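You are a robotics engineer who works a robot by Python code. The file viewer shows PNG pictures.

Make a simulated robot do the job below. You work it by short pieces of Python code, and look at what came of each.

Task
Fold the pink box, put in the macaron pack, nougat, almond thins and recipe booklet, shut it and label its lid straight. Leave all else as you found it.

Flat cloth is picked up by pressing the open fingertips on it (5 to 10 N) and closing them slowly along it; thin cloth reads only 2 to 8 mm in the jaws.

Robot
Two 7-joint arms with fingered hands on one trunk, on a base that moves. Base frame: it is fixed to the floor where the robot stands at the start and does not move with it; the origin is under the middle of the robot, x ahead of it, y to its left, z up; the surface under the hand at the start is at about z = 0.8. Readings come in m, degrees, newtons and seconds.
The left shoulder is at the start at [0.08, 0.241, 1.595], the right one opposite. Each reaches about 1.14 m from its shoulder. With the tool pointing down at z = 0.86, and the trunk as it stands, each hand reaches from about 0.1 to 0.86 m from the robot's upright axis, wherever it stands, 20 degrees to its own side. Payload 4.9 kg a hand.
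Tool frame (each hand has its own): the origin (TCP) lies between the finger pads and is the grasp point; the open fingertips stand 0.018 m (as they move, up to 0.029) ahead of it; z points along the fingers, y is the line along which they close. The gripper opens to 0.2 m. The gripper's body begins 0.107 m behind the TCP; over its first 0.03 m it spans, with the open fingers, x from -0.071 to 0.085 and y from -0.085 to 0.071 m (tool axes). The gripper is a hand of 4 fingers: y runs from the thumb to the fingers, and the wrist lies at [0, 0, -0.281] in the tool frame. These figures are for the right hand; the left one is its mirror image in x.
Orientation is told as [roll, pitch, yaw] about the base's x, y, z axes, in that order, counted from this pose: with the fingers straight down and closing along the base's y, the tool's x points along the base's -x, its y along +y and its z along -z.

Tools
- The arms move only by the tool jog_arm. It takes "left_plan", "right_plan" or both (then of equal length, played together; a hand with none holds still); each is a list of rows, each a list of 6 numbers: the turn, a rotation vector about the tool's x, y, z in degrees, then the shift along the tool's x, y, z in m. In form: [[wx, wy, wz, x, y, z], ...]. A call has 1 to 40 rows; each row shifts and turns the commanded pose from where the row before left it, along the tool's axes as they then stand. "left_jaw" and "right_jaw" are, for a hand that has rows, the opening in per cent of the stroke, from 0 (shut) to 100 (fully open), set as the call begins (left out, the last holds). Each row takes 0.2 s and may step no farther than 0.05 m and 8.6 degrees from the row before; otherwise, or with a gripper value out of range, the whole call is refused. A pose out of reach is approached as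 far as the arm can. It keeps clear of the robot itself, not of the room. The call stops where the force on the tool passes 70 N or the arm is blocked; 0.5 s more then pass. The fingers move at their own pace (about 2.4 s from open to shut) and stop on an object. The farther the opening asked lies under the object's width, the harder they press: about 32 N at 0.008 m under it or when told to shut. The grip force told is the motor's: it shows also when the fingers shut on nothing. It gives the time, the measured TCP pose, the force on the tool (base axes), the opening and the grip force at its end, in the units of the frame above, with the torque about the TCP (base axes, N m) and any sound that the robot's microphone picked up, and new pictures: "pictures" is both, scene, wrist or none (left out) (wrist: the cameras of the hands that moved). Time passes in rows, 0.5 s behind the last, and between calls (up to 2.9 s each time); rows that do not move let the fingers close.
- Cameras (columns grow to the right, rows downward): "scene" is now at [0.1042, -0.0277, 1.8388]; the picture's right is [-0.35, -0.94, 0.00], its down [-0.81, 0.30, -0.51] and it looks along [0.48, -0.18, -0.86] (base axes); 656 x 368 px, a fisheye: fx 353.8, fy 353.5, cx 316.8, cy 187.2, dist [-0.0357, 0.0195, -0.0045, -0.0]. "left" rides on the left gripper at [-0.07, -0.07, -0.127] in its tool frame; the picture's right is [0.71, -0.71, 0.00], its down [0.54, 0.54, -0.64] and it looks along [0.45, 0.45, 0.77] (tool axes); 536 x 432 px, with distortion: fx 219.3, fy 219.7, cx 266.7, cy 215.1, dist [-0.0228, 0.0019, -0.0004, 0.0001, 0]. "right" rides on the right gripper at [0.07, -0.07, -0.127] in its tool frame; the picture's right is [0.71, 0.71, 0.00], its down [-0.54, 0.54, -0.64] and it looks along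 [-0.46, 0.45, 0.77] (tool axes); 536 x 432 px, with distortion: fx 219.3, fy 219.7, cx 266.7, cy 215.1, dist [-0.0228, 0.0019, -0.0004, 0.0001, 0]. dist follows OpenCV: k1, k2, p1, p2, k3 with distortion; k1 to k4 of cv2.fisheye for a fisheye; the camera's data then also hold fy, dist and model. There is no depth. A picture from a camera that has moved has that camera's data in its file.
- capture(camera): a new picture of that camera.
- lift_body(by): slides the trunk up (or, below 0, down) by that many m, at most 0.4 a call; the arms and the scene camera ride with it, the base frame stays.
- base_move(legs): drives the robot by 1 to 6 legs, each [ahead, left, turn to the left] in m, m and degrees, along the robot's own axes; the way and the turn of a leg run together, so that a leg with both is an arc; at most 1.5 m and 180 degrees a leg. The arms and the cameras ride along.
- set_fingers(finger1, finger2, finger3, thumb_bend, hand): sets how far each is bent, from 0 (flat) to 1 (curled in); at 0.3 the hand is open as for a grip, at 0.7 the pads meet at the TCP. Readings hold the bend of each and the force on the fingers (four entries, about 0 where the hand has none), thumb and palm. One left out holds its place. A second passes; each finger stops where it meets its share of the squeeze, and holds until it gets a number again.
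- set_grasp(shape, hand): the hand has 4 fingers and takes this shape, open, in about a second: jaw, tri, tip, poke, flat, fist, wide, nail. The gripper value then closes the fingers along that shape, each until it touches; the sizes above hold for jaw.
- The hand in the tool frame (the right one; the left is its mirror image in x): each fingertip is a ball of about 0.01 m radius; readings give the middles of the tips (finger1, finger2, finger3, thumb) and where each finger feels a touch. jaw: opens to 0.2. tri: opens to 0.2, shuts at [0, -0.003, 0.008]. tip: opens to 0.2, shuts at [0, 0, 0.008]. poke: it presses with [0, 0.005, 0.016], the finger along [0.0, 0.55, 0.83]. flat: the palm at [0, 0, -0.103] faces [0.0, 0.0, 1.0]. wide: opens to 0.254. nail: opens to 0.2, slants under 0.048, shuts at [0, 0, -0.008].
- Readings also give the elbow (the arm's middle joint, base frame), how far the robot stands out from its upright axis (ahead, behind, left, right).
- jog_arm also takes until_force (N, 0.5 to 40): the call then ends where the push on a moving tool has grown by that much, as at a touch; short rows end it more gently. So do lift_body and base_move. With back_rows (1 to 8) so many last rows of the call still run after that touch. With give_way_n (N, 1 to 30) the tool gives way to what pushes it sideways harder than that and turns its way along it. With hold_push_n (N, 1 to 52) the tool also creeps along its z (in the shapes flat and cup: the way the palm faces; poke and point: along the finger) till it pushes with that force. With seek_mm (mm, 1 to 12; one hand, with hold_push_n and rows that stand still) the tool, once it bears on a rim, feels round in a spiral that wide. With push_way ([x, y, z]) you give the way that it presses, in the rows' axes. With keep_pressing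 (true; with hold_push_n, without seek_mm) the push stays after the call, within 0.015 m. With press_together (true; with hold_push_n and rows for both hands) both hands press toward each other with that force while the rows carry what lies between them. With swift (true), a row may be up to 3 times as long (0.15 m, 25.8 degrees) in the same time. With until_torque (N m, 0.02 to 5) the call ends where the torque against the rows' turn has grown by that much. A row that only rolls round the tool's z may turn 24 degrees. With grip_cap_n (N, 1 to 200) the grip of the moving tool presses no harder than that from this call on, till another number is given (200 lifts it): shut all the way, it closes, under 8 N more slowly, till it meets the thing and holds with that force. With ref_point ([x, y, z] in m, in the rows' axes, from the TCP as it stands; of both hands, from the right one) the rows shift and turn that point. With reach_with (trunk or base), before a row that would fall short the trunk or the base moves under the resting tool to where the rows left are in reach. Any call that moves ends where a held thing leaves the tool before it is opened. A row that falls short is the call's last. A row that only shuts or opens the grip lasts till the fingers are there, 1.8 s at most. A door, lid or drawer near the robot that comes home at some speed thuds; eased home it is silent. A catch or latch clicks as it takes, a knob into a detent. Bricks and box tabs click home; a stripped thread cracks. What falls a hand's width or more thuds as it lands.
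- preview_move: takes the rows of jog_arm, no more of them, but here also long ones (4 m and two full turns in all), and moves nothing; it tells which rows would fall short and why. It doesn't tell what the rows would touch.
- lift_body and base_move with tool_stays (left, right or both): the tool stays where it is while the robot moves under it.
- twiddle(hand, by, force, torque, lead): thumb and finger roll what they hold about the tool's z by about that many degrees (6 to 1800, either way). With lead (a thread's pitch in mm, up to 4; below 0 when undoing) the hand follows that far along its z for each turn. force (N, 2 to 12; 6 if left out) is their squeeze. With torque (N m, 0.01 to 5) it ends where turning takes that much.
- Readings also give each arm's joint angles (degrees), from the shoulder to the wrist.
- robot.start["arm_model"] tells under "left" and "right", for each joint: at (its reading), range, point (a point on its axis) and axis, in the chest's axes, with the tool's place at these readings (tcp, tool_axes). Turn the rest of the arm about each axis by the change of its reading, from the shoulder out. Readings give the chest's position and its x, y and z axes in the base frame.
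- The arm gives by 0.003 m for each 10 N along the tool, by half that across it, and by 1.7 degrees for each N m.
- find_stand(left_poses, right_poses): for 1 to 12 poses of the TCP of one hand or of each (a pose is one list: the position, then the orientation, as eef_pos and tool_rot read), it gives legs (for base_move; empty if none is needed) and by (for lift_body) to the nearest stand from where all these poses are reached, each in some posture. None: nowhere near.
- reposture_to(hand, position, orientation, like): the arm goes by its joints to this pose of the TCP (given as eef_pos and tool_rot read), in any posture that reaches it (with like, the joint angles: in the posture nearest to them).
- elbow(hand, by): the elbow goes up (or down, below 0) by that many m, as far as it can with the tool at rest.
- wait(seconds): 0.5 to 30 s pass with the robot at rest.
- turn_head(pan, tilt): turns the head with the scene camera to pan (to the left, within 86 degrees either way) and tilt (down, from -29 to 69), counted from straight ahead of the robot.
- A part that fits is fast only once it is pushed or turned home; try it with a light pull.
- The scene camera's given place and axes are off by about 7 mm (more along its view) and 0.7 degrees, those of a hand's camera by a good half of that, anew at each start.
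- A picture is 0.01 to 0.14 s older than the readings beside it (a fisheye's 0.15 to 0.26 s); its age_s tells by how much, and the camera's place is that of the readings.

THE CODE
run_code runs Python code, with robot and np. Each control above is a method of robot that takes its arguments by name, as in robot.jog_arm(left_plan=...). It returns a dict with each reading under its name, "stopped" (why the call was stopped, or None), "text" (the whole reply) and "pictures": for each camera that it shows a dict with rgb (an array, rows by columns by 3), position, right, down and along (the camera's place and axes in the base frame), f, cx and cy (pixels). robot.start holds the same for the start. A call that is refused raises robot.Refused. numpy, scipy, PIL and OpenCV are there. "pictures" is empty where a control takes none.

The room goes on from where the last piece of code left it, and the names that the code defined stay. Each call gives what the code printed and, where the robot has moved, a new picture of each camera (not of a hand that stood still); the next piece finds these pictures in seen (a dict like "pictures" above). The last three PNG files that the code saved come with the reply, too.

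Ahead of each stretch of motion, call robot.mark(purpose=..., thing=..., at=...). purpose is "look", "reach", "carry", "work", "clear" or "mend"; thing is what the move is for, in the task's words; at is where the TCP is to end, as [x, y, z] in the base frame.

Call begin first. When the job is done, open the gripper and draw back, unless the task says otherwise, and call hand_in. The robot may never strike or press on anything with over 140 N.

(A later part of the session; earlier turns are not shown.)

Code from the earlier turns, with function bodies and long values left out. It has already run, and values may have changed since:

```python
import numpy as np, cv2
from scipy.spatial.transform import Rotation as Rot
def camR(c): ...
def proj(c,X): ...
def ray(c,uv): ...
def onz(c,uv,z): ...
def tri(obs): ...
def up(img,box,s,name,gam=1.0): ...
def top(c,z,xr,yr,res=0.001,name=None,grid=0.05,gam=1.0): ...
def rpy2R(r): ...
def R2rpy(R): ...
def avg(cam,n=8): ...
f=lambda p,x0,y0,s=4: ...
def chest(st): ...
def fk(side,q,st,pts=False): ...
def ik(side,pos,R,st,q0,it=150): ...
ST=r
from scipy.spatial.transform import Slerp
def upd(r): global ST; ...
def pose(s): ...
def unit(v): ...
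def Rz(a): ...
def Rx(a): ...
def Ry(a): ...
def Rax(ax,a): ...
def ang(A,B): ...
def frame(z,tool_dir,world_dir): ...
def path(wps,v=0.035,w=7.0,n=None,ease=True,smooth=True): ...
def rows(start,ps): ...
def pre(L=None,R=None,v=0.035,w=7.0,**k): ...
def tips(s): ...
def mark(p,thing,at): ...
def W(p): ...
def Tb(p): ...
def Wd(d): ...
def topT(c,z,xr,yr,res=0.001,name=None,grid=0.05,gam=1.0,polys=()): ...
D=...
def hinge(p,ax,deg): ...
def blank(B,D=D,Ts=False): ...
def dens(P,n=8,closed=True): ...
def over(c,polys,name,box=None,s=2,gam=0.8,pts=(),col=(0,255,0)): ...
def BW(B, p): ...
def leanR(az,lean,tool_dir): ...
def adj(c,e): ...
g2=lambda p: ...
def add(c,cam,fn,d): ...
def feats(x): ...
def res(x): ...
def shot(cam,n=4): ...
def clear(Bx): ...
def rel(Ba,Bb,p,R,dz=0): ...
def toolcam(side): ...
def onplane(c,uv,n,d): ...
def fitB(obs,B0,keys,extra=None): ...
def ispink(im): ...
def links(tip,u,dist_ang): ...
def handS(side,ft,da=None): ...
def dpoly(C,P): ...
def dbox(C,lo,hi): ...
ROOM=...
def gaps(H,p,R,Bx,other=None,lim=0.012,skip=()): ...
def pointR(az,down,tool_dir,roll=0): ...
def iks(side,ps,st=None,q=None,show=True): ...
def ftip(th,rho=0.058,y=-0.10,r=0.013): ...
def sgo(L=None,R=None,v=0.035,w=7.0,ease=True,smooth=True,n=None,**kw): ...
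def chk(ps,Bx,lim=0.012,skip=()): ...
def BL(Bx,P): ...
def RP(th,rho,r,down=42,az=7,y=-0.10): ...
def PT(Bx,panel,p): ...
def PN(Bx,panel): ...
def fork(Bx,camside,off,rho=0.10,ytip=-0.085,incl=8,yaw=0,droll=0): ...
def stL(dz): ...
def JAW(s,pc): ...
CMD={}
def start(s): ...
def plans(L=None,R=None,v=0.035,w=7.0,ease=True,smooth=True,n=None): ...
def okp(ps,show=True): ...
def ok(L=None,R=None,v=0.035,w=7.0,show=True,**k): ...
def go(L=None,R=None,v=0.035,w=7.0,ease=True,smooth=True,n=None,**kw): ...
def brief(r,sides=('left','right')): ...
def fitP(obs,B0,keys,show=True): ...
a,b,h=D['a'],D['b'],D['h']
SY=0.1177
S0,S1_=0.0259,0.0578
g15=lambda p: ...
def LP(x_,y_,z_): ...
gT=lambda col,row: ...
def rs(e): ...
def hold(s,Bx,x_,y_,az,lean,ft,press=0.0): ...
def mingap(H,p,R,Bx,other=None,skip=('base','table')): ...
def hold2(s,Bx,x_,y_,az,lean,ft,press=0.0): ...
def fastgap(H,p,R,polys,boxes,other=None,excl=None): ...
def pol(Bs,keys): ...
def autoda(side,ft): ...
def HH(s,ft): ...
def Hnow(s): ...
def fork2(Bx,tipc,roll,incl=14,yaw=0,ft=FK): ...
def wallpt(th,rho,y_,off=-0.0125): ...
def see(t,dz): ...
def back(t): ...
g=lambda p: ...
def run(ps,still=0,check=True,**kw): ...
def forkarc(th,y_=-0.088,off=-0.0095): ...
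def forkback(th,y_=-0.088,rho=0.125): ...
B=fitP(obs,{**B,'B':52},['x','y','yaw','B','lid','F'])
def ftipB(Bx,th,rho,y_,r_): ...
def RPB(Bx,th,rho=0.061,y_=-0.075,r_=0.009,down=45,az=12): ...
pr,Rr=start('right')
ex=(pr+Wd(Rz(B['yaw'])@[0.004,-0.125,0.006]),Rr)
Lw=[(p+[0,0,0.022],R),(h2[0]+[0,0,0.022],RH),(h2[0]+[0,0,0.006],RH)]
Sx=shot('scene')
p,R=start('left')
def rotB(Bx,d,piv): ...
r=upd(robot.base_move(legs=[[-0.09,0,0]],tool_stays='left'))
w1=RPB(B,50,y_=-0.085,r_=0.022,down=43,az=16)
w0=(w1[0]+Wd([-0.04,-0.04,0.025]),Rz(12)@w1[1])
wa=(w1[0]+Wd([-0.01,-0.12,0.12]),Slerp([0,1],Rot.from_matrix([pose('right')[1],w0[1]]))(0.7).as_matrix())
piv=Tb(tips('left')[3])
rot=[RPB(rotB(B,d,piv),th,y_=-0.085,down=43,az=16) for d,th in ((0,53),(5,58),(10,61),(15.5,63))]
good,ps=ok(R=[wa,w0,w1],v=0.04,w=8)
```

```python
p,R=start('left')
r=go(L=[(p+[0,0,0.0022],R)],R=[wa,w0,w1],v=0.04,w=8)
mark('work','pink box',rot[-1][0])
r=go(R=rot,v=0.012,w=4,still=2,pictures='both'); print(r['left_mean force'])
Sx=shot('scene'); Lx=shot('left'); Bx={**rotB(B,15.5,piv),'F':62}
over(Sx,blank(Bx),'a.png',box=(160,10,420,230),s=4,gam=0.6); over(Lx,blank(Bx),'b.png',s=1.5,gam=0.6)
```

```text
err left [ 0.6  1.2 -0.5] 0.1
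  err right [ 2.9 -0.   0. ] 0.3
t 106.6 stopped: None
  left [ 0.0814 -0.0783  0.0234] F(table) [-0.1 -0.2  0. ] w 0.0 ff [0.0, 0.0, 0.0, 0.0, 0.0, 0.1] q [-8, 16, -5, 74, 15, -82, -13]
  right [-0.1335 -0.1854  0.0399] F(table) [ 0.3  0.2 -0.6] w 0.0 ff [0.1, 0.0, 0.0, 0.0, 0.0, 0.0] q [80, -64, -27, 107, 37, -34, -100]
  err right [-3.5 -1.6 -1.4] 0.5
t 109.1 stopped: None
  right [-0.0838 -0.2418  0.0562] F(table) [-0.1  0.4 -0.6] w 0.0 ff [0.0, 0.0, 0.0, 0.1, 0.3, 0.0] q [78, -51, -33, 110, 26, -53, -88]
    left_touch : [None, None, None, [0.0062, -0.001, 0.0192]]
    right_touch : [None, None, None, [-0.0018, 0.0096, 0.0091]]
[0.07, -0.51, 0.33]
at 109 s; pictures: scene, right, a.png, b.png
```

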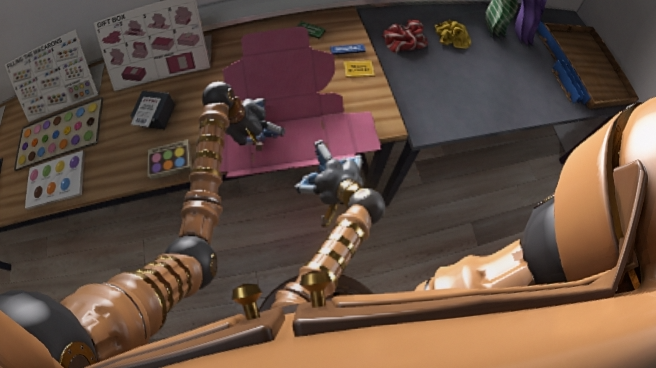

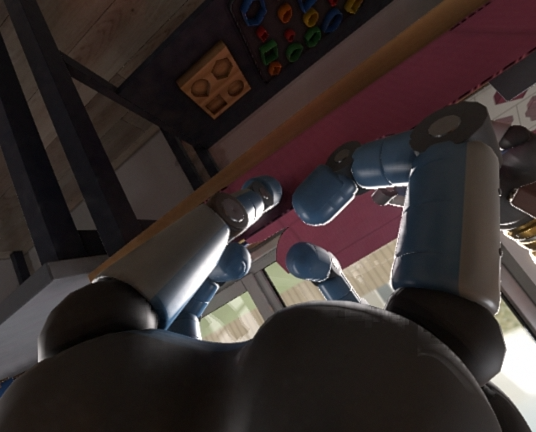

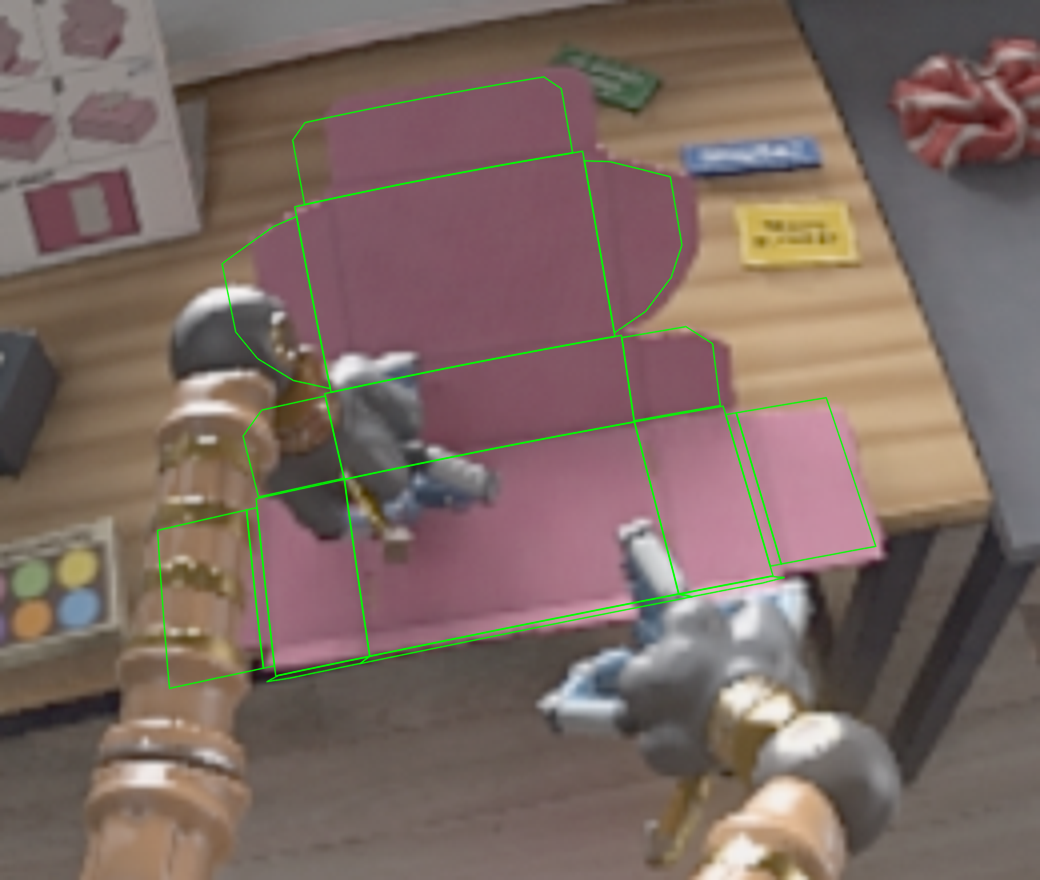

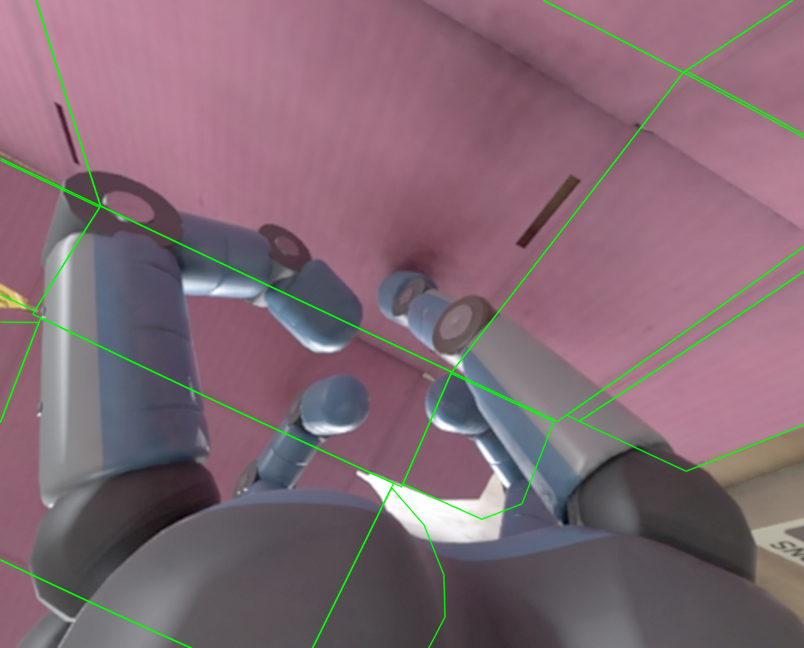

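```python
obs=[(Lx,'base',(-S1_,SY),g15((575,179))),(Lx,'base',(-S0,SY),g15((520,245))),(Lx,'base',(-a,b),g15((638,126))),(Lx,'base',(S0,-SY),g15((59,103))),(Lx,'base',(S1_,-SY),g15((77,163))),(Lx,'base',((-a,-1),(-a,1)),g15((480,33))),
(Sx,'iR',(-D['ia'],-0.2844),g((884,556))),(Sx,'iR',(D['ia'],-0.2844),g((840,405)))]
B=fitP(obs,Bx,['x','y','yaw']); print(BL(B,tips('left')[3]),BL(B,tips('right')[3]))
arc=[RPB(B,th,y_=y_,down=dn,az=az_) for th,y_,dn,az_ in ((62,-0.07,43,17),(80,-0.062,43,17),(100,-0.058,45,17),(120,-0.058,47,18),(135,-0.058,50,19),(149,-0.058,53,20))]
for a_,th in zip(arc,(62,80,100,120,135,149)): print(th,gaps(Hnow('right'),*a_,{**B,'F':th},(Hnow('left'),*pose('left')),lim=0.012),gaps(Hnow('left'),*pose('left'),{**B,'F':th},lim=0.012,skip=('base','table')))
ok(R=arc,v=0.014)[0]
```

```text
res [-0.1  1.3  1.   1.2 -1.9 -1.9  0.6  0.3 -0.3 -0.2  2.  -0.3  0.5  1.
  0.4] {'x': 0.0503, 'y': -0.1613, 'yaw': -4.0797}
[0.0257 0.0829 0.0111] [-0.1227 -0.0879  0.0469]
62 {'F:f3': 9, 'F:th': 4, 'F:thtip': -2, 'eFR:f3': 9} {}
80 {'F:th': 5, 'F:thtip': -3} {}
100 {'F:th': 5, 'F:thtip': -4} {}
120 {'F:th': 4, 'F:thtip': -4} {}
135 {'F:th': 3, 'F:thtip': -5} {'F:th': 9}
149 {'F:th': 2, 'F:thtip': -5} {'F:th': 7}
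{'right': 10} ['every row is in reach']
at 109 s; pictures: scene
```

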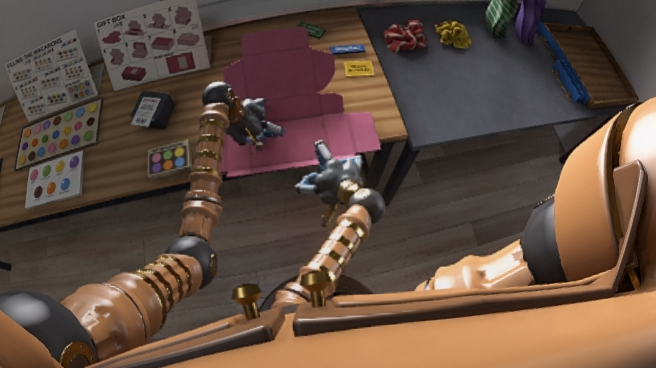

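```python
p,R=start('left')
mark('work','pink box front wall',arc[-1][0])
r=go(L=[(p+Wd([0.012,0,0.001]),R),(p+Wd([0.013,0,-0.008]),R)],n=4,ease=False,smooth=False)
r=go(R=arc,v=0.012,still=6); print(r['left_mean force'],BL(B,tips('right')[3]))
Sx1=shot('scene'); Lx1=shot('left')
r=go(R=[RPB(B,th,y_=-0.058,down=dn,az=18,r_=r_) for th,dn,r_ in ((125,48,0.012),(95,45,0.014),(65,43,0.022))],v=0.018,pictures='both')
Sx=shot('scene'); Lx=shot('left'); Rx_=shot('right')
over(Sx1,blank({**B,'F':149}),'a.png',box=(190,90,400,230),s=4.5,gam=0.6); over(Sx,blank({**B,'F':85}),'b.png',box=(190,90,400,230),s=4.5,gam=0.6); over(Rx_,{'F':blank({**B,'F':85})['F']},'c.png',s=1.5,gam=0.6)
```

```text
err left [-0.5  1.2  4.5] 0.1
t 110.4 stopped: None
  left [ 0.094  -0.0772  0.02  ] F(table) [-4.9  1.3 11.9] w 0.0 ff [0.1, 0.1, 0.0, 0.0, 10.9, 0.0] q [-8, 18, -5, 71, 15, -80, -14]
    left_touch : [None, None, None, [0.0068, 0.0027, 0.0173]]
  err right [ 1.1 -1.1  2.9] 0.2
t 114.3 stopped: None
  right [ 0.0085 -0.2195  0.0504] F(table) [-3.7 -0.6  3.1] w 0.0 ff [0.1, 0.0, 0.0, 0.1, 4.3, 0.0] q [90, -48, -52, 102, -1, -53, -70]
    left_touch : [None, None, None, [0.0057, 0.0004, 0.0196]]
    right_touch : [None, None, None, [-0.004, 0.001, 0.0181]]
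[2.94, -0.78, 10.7] [-0.0332 -0.0594  0.0402]
  err right [ 2.1 -2.3  1.6] 0.3
t 116.4 stopped: None
  right [-0.0844 -0.214   0.0549] F(table) [-0.3 -0.1  0.1] w 0.0 ff [0.0, 0.0, 0.0, 0.0, 0.1, 0.0] q [77, -53, -33, 109, 25, -48, -88]
    left_touch : [None, None, None, [0.0059, 0.0, 0.0186]]
at 116 s; pictures: scene, right, left, a.png, b.png, c.png
```

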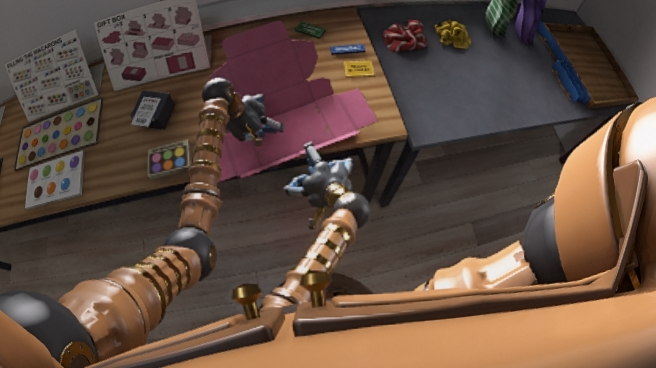

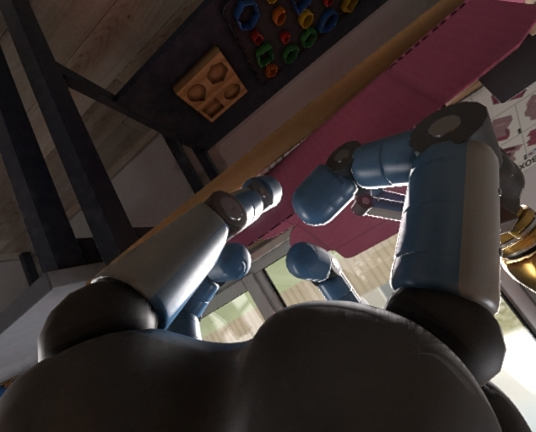

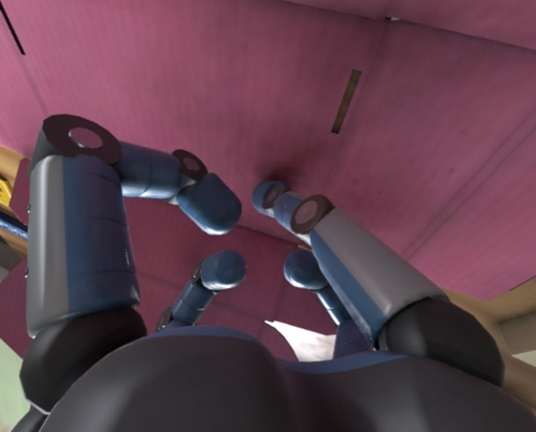

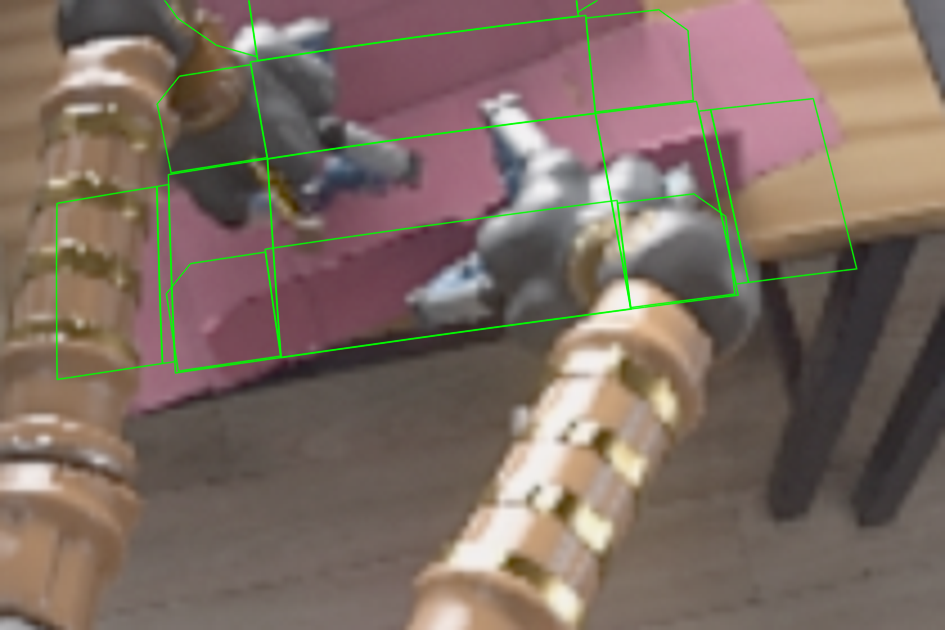

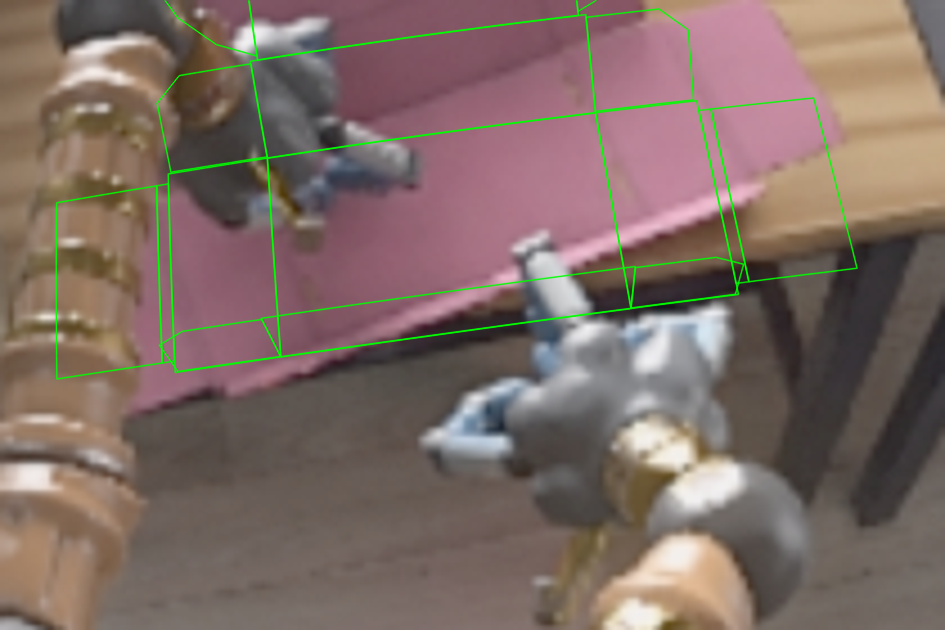

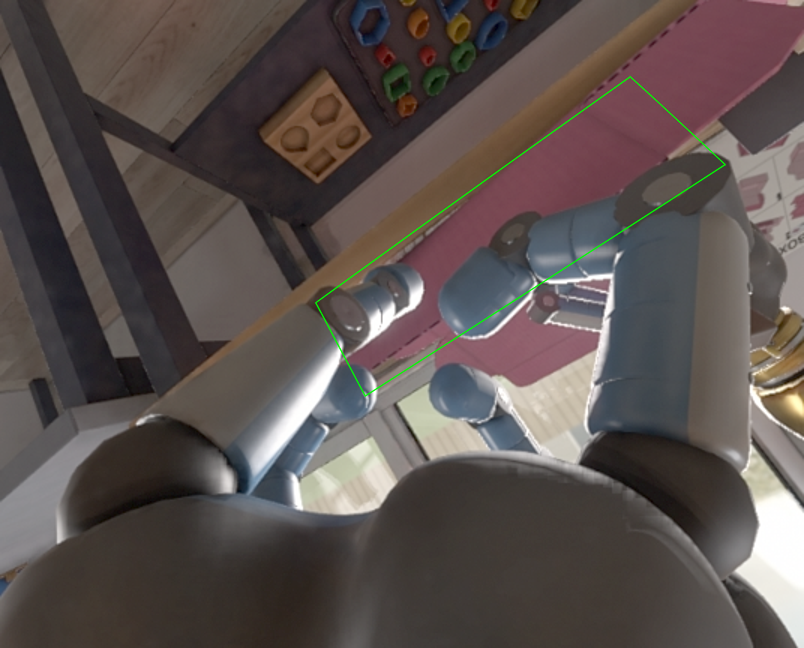

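```python
g45=lambda p:f(p,190,90,4.5)
obs=[(Lx,'base',(-S1_,SY),(357,70)),(Lx,'base',(-S0,SY),(336,132)),(Lx,'base',(-a,b),(387,18)),(Lx,'base',(S1_,-SY),(23,54)),(Lx,'base',((-a,-1),(-a,1)),(500,41)),
(Sx,'iR',(-D['ia'],-0.2844),g45((846,143))),(Sx,'iR',(D['ia'],-0.2844),g45((757,0))),(Sx,'F',((-a-h,-1),(-a-h,1)),g45((700,225))),(Sx,'F',((-a-h,-1),(-a-h,1)),g45((300,372)))]
B=fitP(obs,{**B,'yaw':10,'x':0.07,'F':55},['x','y','yaw','F']); print(BL(B,tips('left')[3]),BL(B,tips('right')[3]),clear(B))
over(Sx1,blank({**B,'F':110}),'a.png',box=(190,90,400,230),s=4.5,gam=0.6); over(Sx,blank(B),'b.png',box=(140,10,400,230),s=4,gam=0.6)
o=[]
for y_ in (-0.05,-0.03,-0.02):
  for az_ in (10,20,30):
    print(y_,az_,[ (th,fastgap(Hnow('right'),*RPB(B,th,y_=y_,down=dn,az=az_),[],(),(Hnow('left'),*pose('left')))) for th,dn in ((120,45),(149,50))],gaps(Hnow('right'),*RPB(B,70,y_=y_,down=43,az=az_),{**B,'F':70},lim=0.003))
```

```text
res [-0.5  0.9 -4.1 -0.2  2.  -5.6 37.1 89.9 -1.1  2.5  2.8  4.3  1.4  1.1
 -1. ] {'x': 0.077, 'y': -0.175, 'yaw': 8.3405, 'F': 57.8899}
[0.0354 0.0898 0.0102] [-0.1597 -0.0146  0.0456] {'pack': 0.046898635538241217, 'noug': 0.08025962496065216, 'book': 0.07030434031427445, 'alm': 0.1558844382970059, 'disp': 0.17509725919571992}
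-0.05 10 [(120, (58, 'hand:f1')), (149, (38, 'hand:f1'))] {'F:thtip': -3}
-0.05 20 [(120, (66, 'hand:f2')), (149, (49, 'hand:f1'))] {'F:thtip': -3}
-0.05 30 [(120, (65, 'hand:f2')), (149, (51, 'hand:f2'))] {'F:f3': 1, 'F:thtip': -3, 'eFR:f3': 3}
-0.03 10 [(120, (44, 'hand:f1')), (149, (33, 'hand:f1'))] {'F:thtip': -3}
-0.03 20 [(120, (50, 'hand:f2')), (149, (34, 'hand:f2'))] {'F:thtip': -3}
-0.03 30 [(120, (49, 'hand:f2')), (149, (32, 'hand:f2'))] {'F:f3': 1, 'F:thtip': -3}
-0.02 10 [(120, (38, 'hand:f1')), (149, (27, 'hand:f2'))] {'F:thtip': -3}
-0.02 20 [(120, (42, 'hand:f2')), (149, (25, 'hand:f2'))] {'F:thtip': -3}
-0.02 30 [(120, (41, 'hand:f2')), (149, (22, 'hand:f2'))] {'F:f3': 1, 'F:thtip': -3}
at 116 s; pictures: a.png, b.png
```

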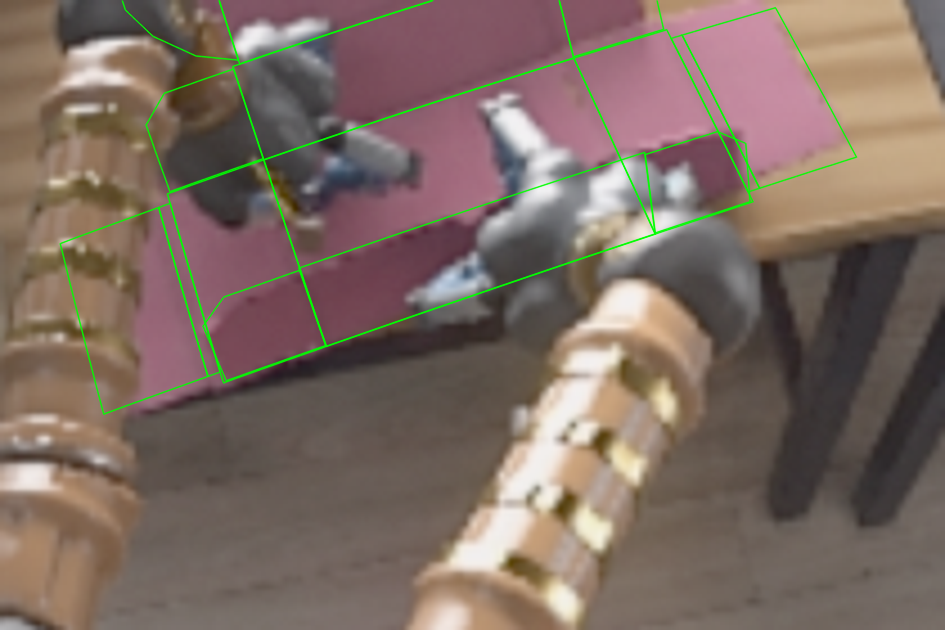

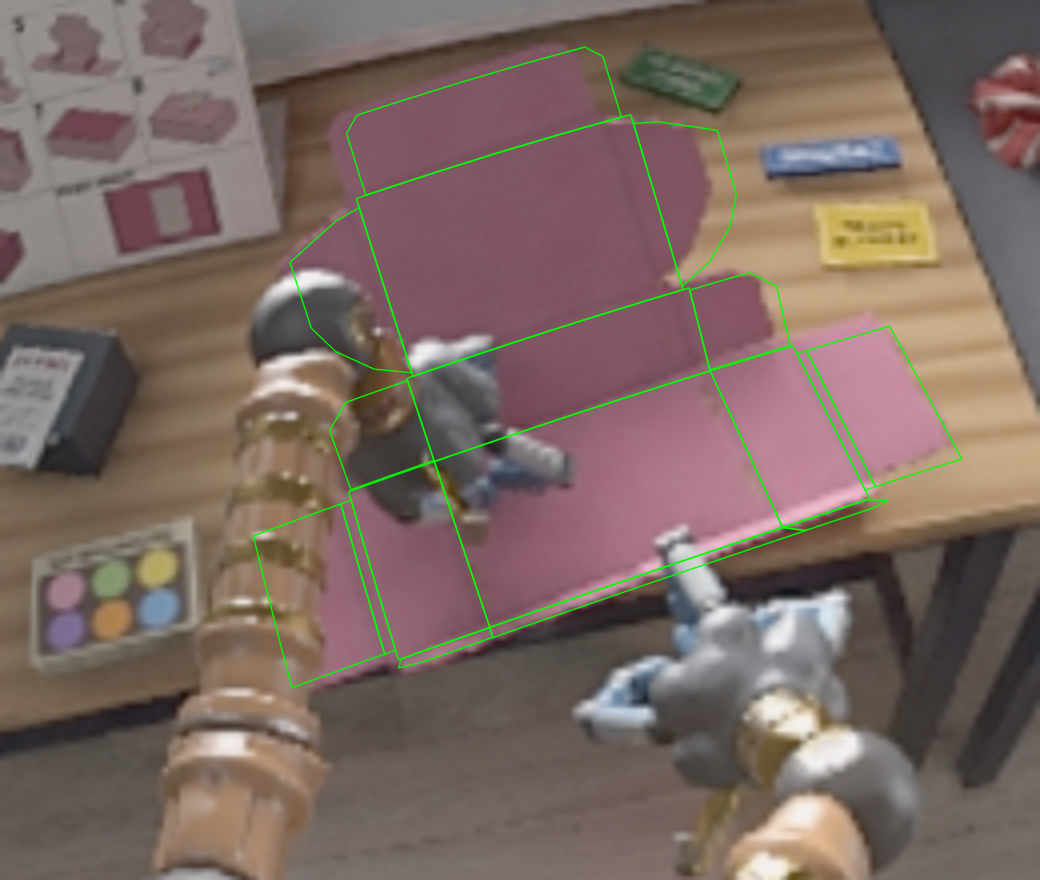

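```python
obs[3]=(Lx,'base',(-S0,-SY),(23,54))
B=fitP(obs,B,['x','y','yaw','F']); print(BL(B,tips('left')[3]),BL(B,tips('right')[3]))
spec=((62,-0.022,43,17),(80,-0.024,43,17),(100,-0.024,45,17),(120,-0.024,47,17),(135,-0.024,49,17),(150,-0.024,51,17))
arc=[RPB(B,th,y_=y_,down=dn,az=az_,rho=0.06,r_=0.008) for th,y_,dn,az_ in spec]
for a_,s_ in zip(arc,spec): print(s_[0],gaps(Hnow('right'),*a_,{**B,'F':s_[0]},(Hnow('left'),*pose('left')),lim=0.012),gaps(Hnow('left'),*pose('left'),{**B,'F':s_[0]},lim=0.012,skip=('base','table')))
def press(s,N,n=6,way=(0,0,-1)):
    p,R=pose(s); r=upd(robot.jog_arm(**{s+'_plan':[[0.]*6]*n},hold_push_n=N,keep_pressing=True,push_way=[float(v) for v in R.T@np.array(way,float)])); CMD.pop(s,None); brief(r,(s,)); return r
if ok(R=arc,v=0.014)[0]:
    r=press('left',28,3)
    r=go(R=arc,v=0.012,still=5); print(r['left_mean force'],BL(B,tips('right')[3]))
    Sx1=shot('scene'); Lx1=shot('left')
    over(Sx1,blank({**B,'F':149}),'a.png',box=(190,90,400,230),s=4.5,gam=0.6); over(Lx1,blank({**B,'F':149}),'b.png',s=1.5,gam=0.6)
```

```text
res [ 0.3  4.1 -1.1  2.8  0.7 -2.5 -2.8  0.2  0.2  0.  -1.5  0.4 -1.9 -0.7
  0.7] {'x': 0.0825, 'y': -0.1706, 'yaw': 10.7211, 'F': 53.9532}
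[0.0329 0.085  0.0102] [-0.1663 -0.0112  0.0456]
62 {'F:f3': 7, 'F:th': 3, 'F:thtip': -3} {}
80 {'F:f3': 9, 'F:th': 4, 'F:thtip': -4} {}
100 {'F:th': 4, 'F:thtip': -5} {}
120 {'F:th': 3, 'F:thtip': -5} {}
135 {'F:th': 2, 'F:thtip': -6} {}
150 {'F:th': 1, 'F:thtip': -6} {}
{'right': 12} ['every row is in reach']
t 117.5 stopped: None
  left [ 0.0966 -0.0764  0.0197] F(table) [-5.2  0.8 24.4] w 0.0 ff [0.0, 0.1, 0.0, 0.0, 28.6, 0.1] q [-8, 18, -5, 70, 15, -80, -14]
    left_still pressing with : 28
    left_touch : [None, None, None, [0.0056, 0.003, 0.0179]]
  err right [-0.  -1.4  5.7] 0.8
t 121.8 stopped: None
  right [ 0.0492 -0.2046  0.0508] F(table) [-6.8 -4.1  9.6] w 0.0 ff [0.0, 0.1, 0.1, 0.2, 14.1, 0.0] q [93, -39, -61, 96, 4, -59, -73]
    left_still pressing with : 28
    left_touch : [None, None, None, [0.0054, 0.0041, 0.0169]]
    right_touch : [None, None, None, [-0.0071, 0.0032, 0.0169]]
[-0.48, 2.71, 27.66] [-0.0319 -0.0253  0.0444]
at 122 s; pictures: scene, right, a.png, b.png
```

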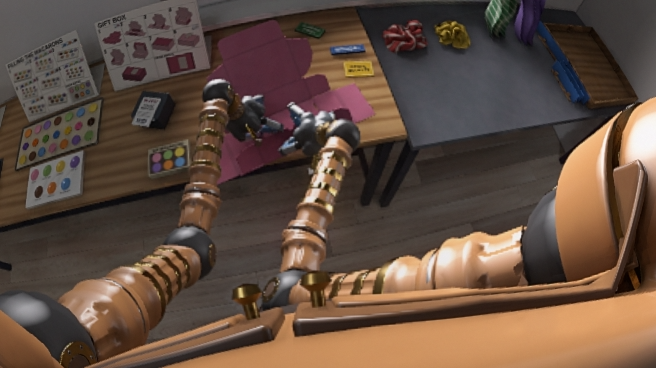

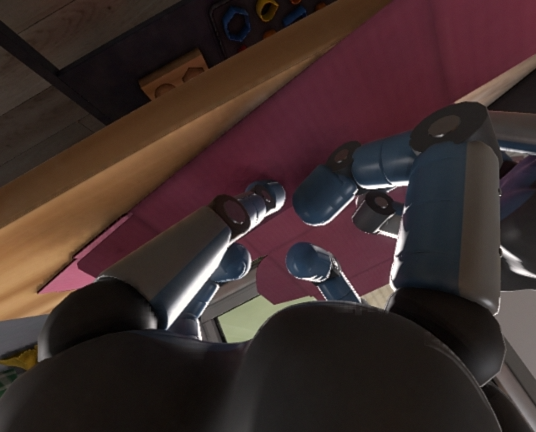

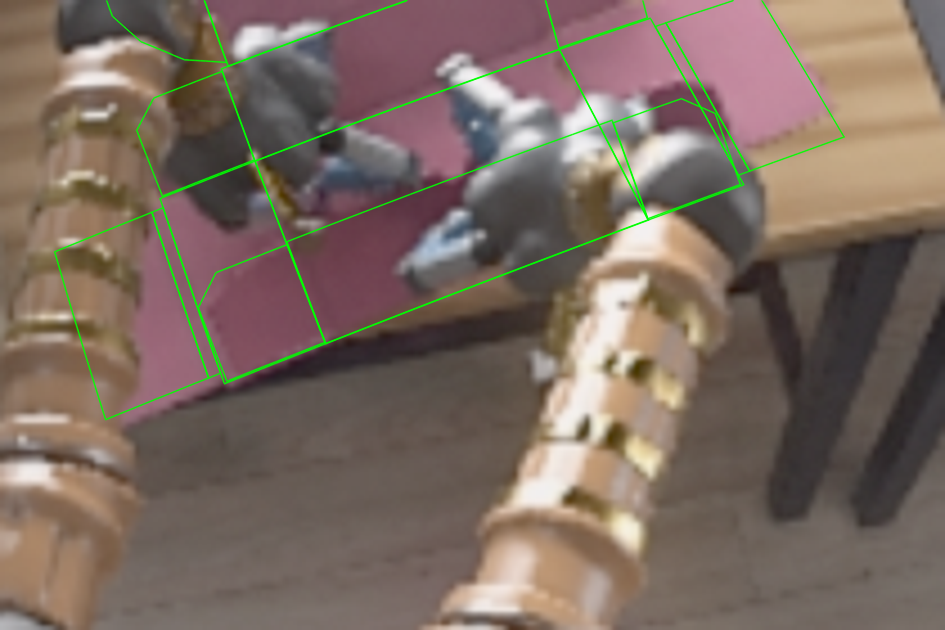

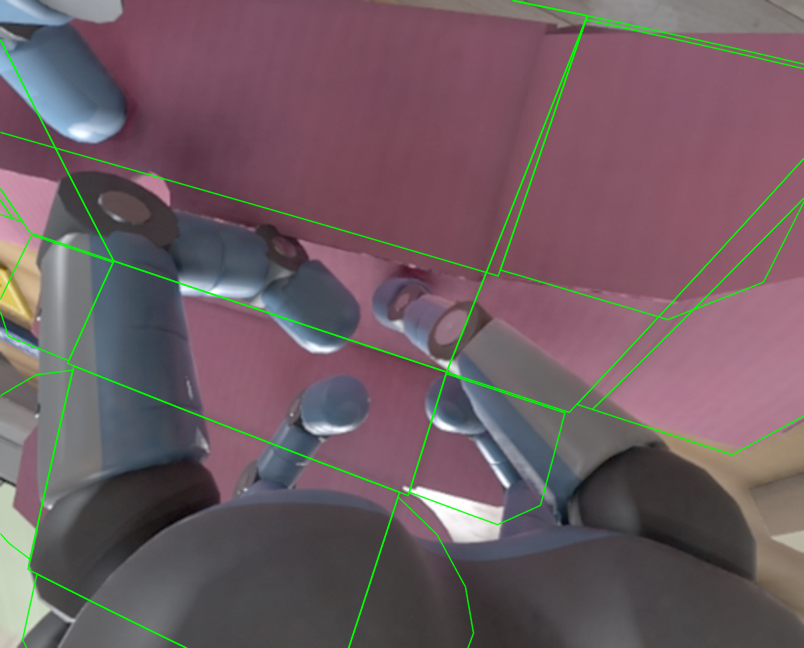

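```python
mark('clear','pink box front wall',RPB(B,70,y_=-0.024,down=43,az=17,r_=0.016)[0])
r=go(R=[RPB(B,th,y_=-0.024,down=dn,az=17,r_=r_) for th,dn,r_ in ((125,48,0.012),(95,45,0.014),(68,43,0.016))],v=0.018,pictures='both')
Sx=shot('scene'); Lx=shot('left'); Rx_=shot('right')
over(Sx,blank({**B,'F':80}),'a.png',box=(190,70,400,230),s=4.5,gam=0.6); over(Rx_,{k:v for k,v in blank({**B,'F':80}).items() if k in('F','eFL')},'b.png',s=2,gam=0.6); over(Lx,blank({**B,'F':80}),'c.png',s=1.5,gam=0.6)
```

```text
err right [ 0.3  2.5 -0.2] 0.5
t 124.4 stopped: None
  right [-0.0351 -0.2169  0.0577] F(table) [-1.  -0.2  0.3] w 0.0 ff [0.0, 0.0, 0.0, 0.1, 0.1, 0.0] q [78, -41, -42, 105, 21, -60, -84]
    left_still pressing with : 28
    left_touch : [None, None, None, [0.0062, 0.0032, 0.0169]]
at 124 s; pictures: scene, right, a.png, b.png, c.png
```

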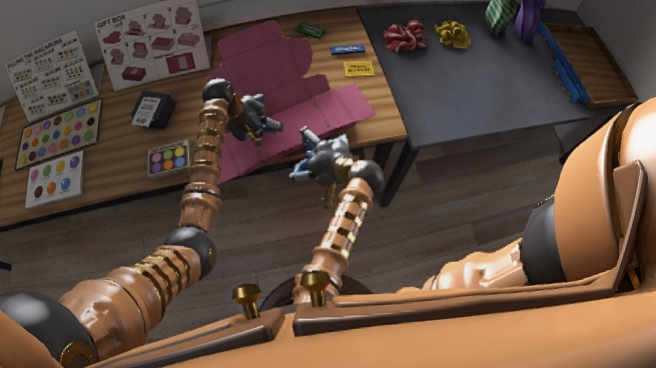

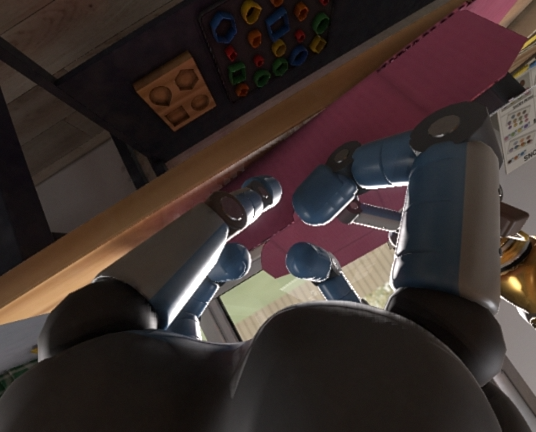

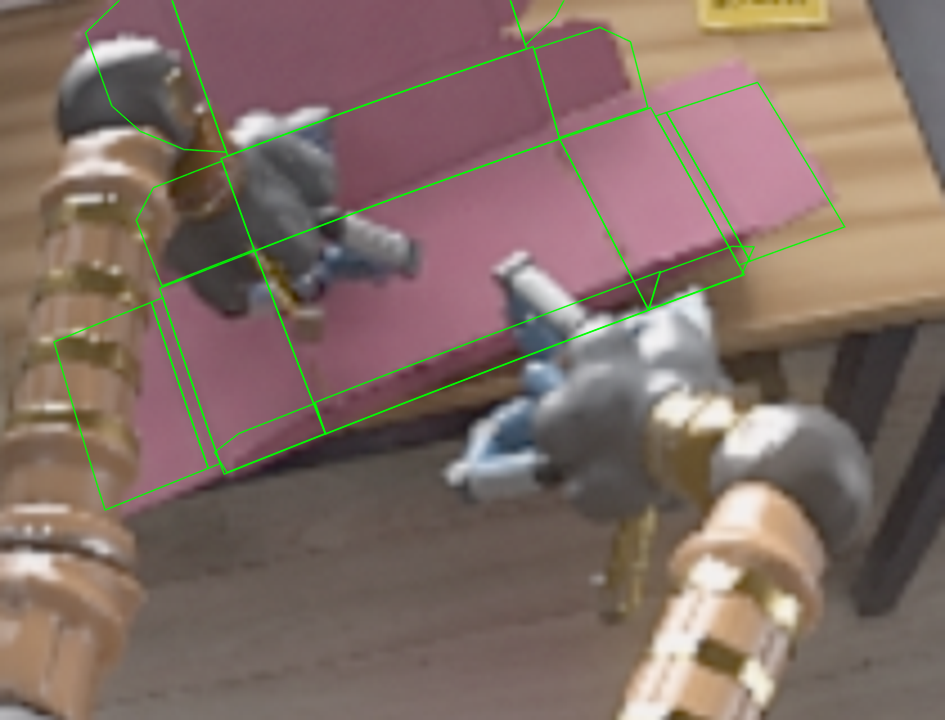

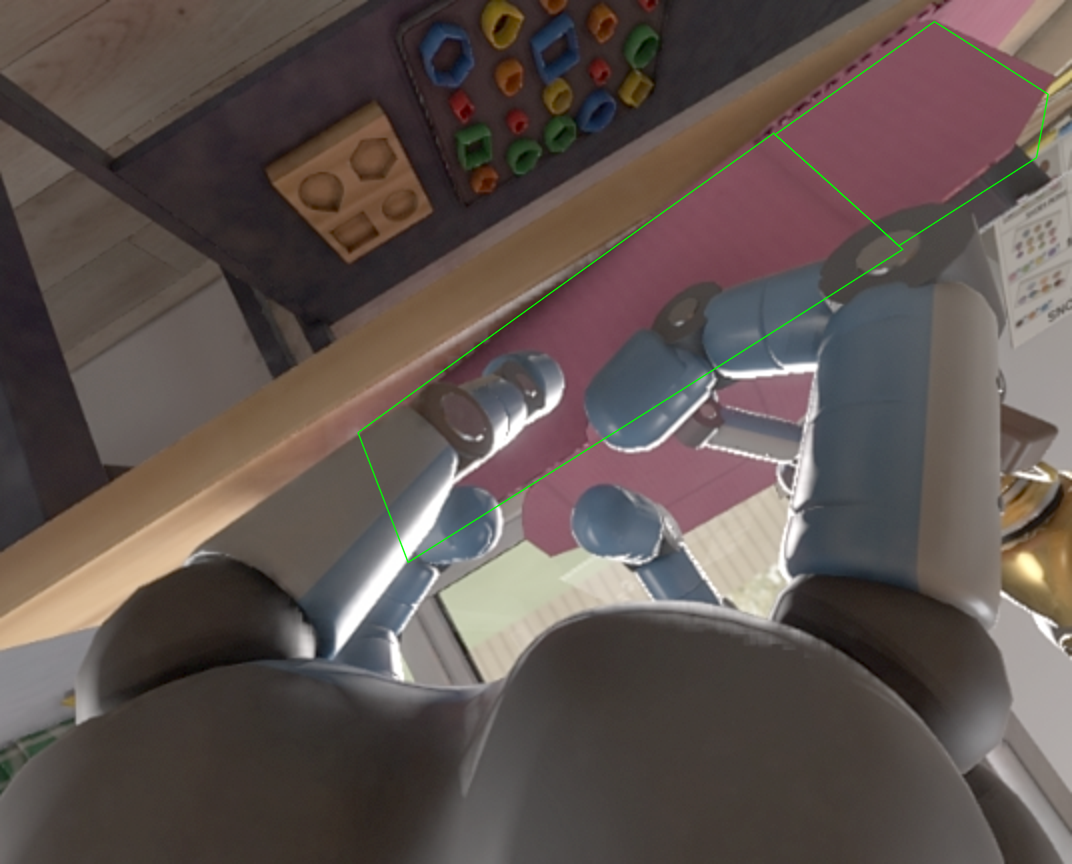

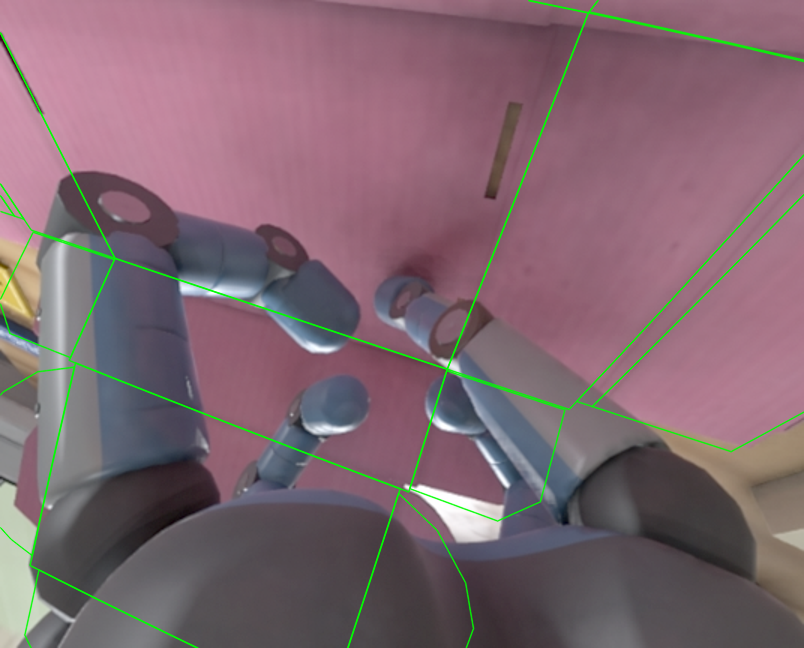

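```python
g45=lambda p:f(p,190,70,4.5)
obs=[(Lx,'base',(-S1_,SY),g15((515,103))),(Lx,'base',(-S0,SY),g15((490,198))),(Lx,'base',(-a,b),g15((553,25))),(Lx,'base',(-S0,-SY),g15((42,113))),(Lx,'base',((-a,-1),(-a,1)),g15((360,5))),
(Sx,'iR',(-D['ia'],-0.2844),g45((833,203))),(Sx,'iR',(D['ia'],-0.2844),g45((739,60))),(Rx_,'F',((-a-h,-1),(-a-h,1)),g2((560,460))),(Rx_,'F',((-a-h+0.002,-1),(-a-h+0.002,1)),g2((980,170))),(Rx_,'eFL',(-a-0.001,b+0.073),g2((937,20)))]
B=fitP(obs,{**B,'F':75},['x','y','yaw','F']); print(BL(B,tips('left')[3]),BL(B,tips('right')[3]))
obs=[(Lx1,'F',((-a-h,-1),(-a-h,1)),g15((200,215))),(Lx1,'F',((-a-h,-1),(-a-h,1)),g15((450,272))),(Lx1,'F',((-a-h,-1),(-a-h,1)),g15((20,173)))]
fitP(obs,{**B,'F':135},['F'])
over(Sx,blank(B),'a.png',box=(190,10,400,230),s=4.5,gam=0.6)
```

```text
res [ 0.6  2.   0.4  0.9  0.5 -6.8 -1.4  0.8  3.9  0.5 -2.4 -0.1 -1.   1.3
 -2.1 -9.7  4.3] {'x': 0.0929, 'y': -0.1717, 'yaw': 14.6246, 'F': 70.2505}
[0.0342 0.0862 0.0113] [-0.1298 -0.01    0.0486]
res [2.2 2.2 1.1] {'F': 148.0018}
at 124 s; pictures: a.png
```

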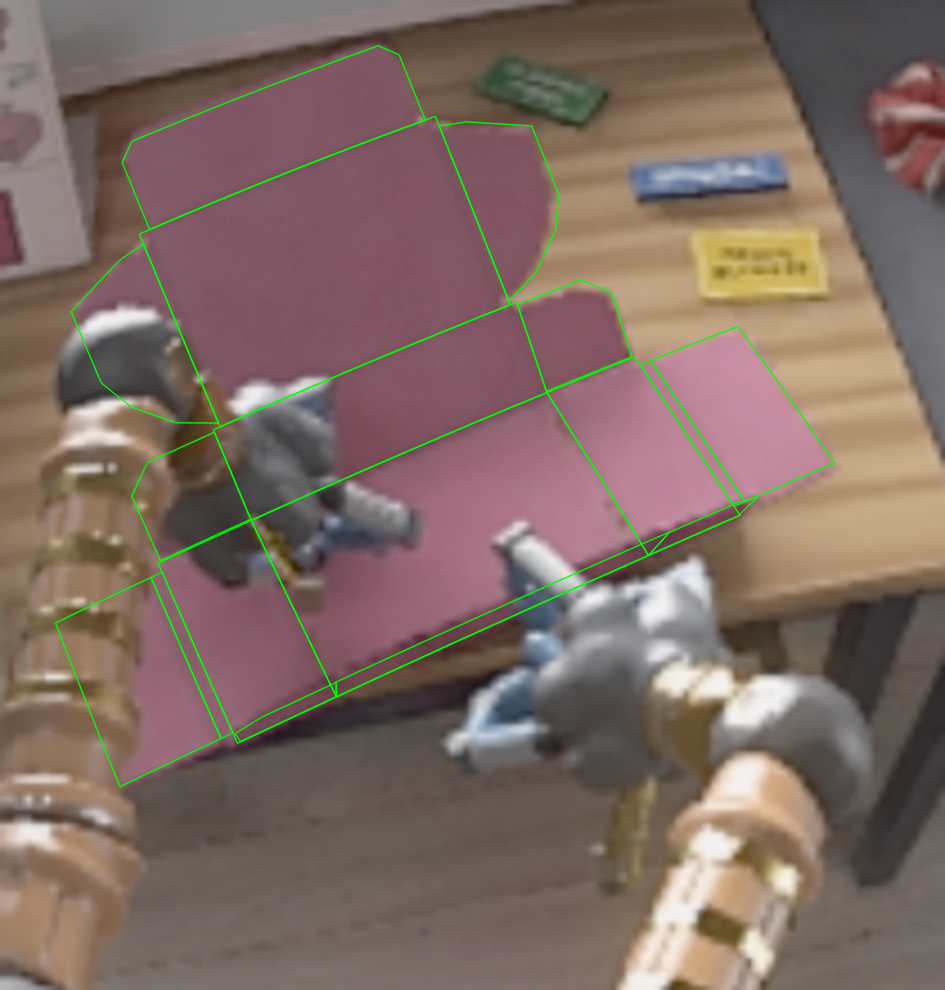

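```python
lib8 = r'''
def earpt(Bx,k,e,s_=0.052,rho=0.052,r_=0.0095):
    f_=-1 if k[1]=='F' else 1; sg=1 if k[2]=='L' else -1
    return PT({**Bx,k:e},k,[f_*(D['a']+rho),sg*(D['b']+s_),-r_])
def multigap(H,Ps,Rs,Bx,other=None,work=(),wf=('th','thtip'),boxes=('table','pack','disp','book','noug'),cap=0.02,skip=()):
    "least clearance for many poses at once"
    nm,C,rad=H; n=len(C); X=(Ps[:,None]+np.einsum('kij,nj->kni',Rs,C)).reshape(-1,3); best=np.full(len(Ps),cap)
    isw=np.array([q in wf for q in nm]); tipm=np.array([q.endswith('tip') and q in wf for q in nm])
    for k,P in blank(Bx).items():
        if k in skip: continue
        d=dpoly(X,P).reshape(-1,n)-0.001-rad
        if k in work: d=d+np.where(tipm,1,np.where(isw,0.012,0))
        best=np.minimum(best,d.min(1))
    for k in boxes:
        d=dbox(X,*ROOM[k]).reshape(-1,n)-rad
        if k=='table' and 'table' in work: d=d+np.where(tipm,1,np.where(isw,0.012,0))
        best=np.minimum(best,d.min(1))
    if other is not None:
        H2,p2,R2=other; C2=p2+H2[1]@R2.T
        from scipy.spatial import cKDTree
        for rr in np.unique(H2[2]):
            d=cKDTree(C2[H2[2]==rr]).query(X)[0].reshape(-1,n)-rr-rad-0.008; best=np.minimum(best,d.min(1))
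    return best
def oriGrid(azs,downs,rolls,yaw=0):
    G=[(az,dn,ro) for az in azs for dn in downs for ro in rolls]
    return G,np.array([pointR(yaw+az,dn,(0,-1),ro) for az,dn,ro in G])
def dpOri(H,tool,pts,states,G,Rs,R_start=None,other=None,work=(),cap=0.012,wturn=0.00005,**kw):
    Q=Rot.from_matrix(Rs).as_quat(); A=np.degrees(2*np.arccos(np.clip(np.abs(Q@Q.T),0,1))); Cst=wturn*(A+A*A/25)
    cl=[multigap(H,p-Rs@tool,Rs,Bx,other,work,**kw) for p,Bx in zip(pts,states)]
    pen=[(cap-np.minimum(c,cap))*(1+4*(c<0.003)) for c in cl]
    V=pen[0].copy(); bk=[]
    if R_start is not None: V+=wturn*0.6*np.array([ang(R_start,R_) for R_ in Rs])
    for q in pen[1:]:
        M=V[:,None]+Cst; bk.append(M.argmin(0)); V=M.min(0)+q
    i=[int(V.argmin())]
    for b_ in bk[::-1]: i.append(int(b_[i[-1]]))
    i=i[::-1]; print([(G[j],int(round(c[j]*1000))) for j,c in zip(i,cl)])
    return [(p-Rs[j]@tool,Rs[j]) for p,j in zip(pts,i)]
'''
open('lib8.py','w').write(lib8); exec(lib8)
B['F']=73; HRp=Hnow('right'); thR=np.array(ST['right_fingertips'][3]); oth=(Hnow('left'),*pose('left')); print(thR)
G,Rs=oriGrid(range(-15,121,15),(30,40,50,60,70,80),(-60,-30,0,30,60),B['yaw'])
es=(0,25,50,75,100,125)
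pts=[earpt(B,'eFR',0,r_=0.022)]+[earpt(B,'eFR',e) for e in es]; sts=[B]+[{**B,'eFR':e} for e in es]
wF=dpOri(HRp,thR,pts,sts,G,Rs,pose('right')[1],oth,work=('eFR',))
Bq={**B,'eFR':62}
pts=[earpt(Bq,'eBR',0,s_=0.095,r_=0.016),earpt(Bq,'eBR',0,s_=0.056,r_=0.015)]+[earpt({**Bq,'B':51+d},'eBR',e,s_=0.054) for e,d in zip(es,(2,6,6,3,0,-2))]; sts=[Bq,Bq]+[{**Bq,'eBR':e,'B':51+d} for e,d in zip(es,(2,6,6,3,0,-2))]
wB=dpOri(HRp,thR,pts,sts,G,Rs,wF[-1][1],oth,work=('eBR',))
```

```text
[0.0001 0.0001 0.0076]
[((75, 30, 30), 20), ((75, 30, 30), 12), ((75, 30, 30), 15), ((75, 30, 30), 17), ((75, 30, 30), 17), ((75, 30, 30), 16), ((75, 30, 30), 13)]
[((120, 40, 0), 20), ((120, 40, 0), 16), ((120, 40, 0), 11), ((105, 40, 0), 13), ((90, 40, -30), 13), ((90, 40, -30), 17), ((90, 40, -30), 17), ((90, 40, -30), 15)]
at 124 s; pictures: none, as the robot has not moved
```

```python
G,Rs=oriGrid(range(0,76,15),(30,40,50,60,70,80),(-90,-60,-30,0,30,60),B['yaw'])
pts=[earpt(B,'eFR',0,r_=0.022)]+[earpt(B,'eFR',e) for e in es]; sts=[B]+[{**B,'eFR':e} for e in es]
wF=dpOri(HRp,thR,pts,sts,G,Rs,pose('right')[1],oth,work=('eFR',),cap=0.01,wturn=0.0001)
pts=[earpt(Bq,'eBR',0,s_=0.095,r_=0.016),earpt(Bq,'eBR',0,s_=0.058,r_=0.015)]+[earpt({**Bq,'B':51+d},'eBR',e,s_=s_) for e,d,s_ in zip(es,(2,6,6,3,0,-2),(0.058,0.057,0.055,0.054,0.054,0.054))]; sts=[Bq,Bq]+[{**Bq,'eBR':e,'B':51+d} for e,d in zip(es,(2,6,6,3,0,-2))]
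wB=dpOri(HRp,thR,pts,sts,G,Rs,wF[-1][1],oth,work=('eBR',),cap=0.01)
ok(R=wF,v=0.03); ok(R=[wF[-1]]+wB,v=0.04)
for p_,R_ in wB: print(Tb(p_))
```

```text
[((45, 50, 0), 20), ((45, 50, 0), 13), ((45, 50, 0), 15), ((45, 50, 0), 16), ((45, 50, 0), 15), ((45, 50, 0), 12), ((45, 50, 0), 11)]
[((75, 30, 0), 12), ((75, 30, 0), 10), ((75, 30, 0), 5), ((75, 30, 0), 10), ((75, 30, 0), 14), ((75, 30, 0), 16), ((75, 30, 0), 17), ((75, 30, 0), 11)]
{'right': 12} ['every row is in reach']
{'right': 17} ['right hand would fall short: row 10, 11, 12 (row 10: the arm is stretched; short by 0.041 m and 6.0 degrees; the last pose is in reach with the trunk moved by -0.05 m; with reach_with the robot looks for a place from which the rows are in reach)']
[ 0.2696 -0.3558  0.038 ]
[ 0.2595 -0.3202  0.0387]
[ 0.2542 -0.3216  0.0435]
[ 0.2308 -0.3253  0.0598]
[ 0.2108 -0.317   0.0709]
[ 0.1984 -0.3001  0.079 ]
[ 0.1923 -0.2778  0.0826]
[ 0.1928 -0.2537  0.0796]
at 124 s; pictures: scene
```

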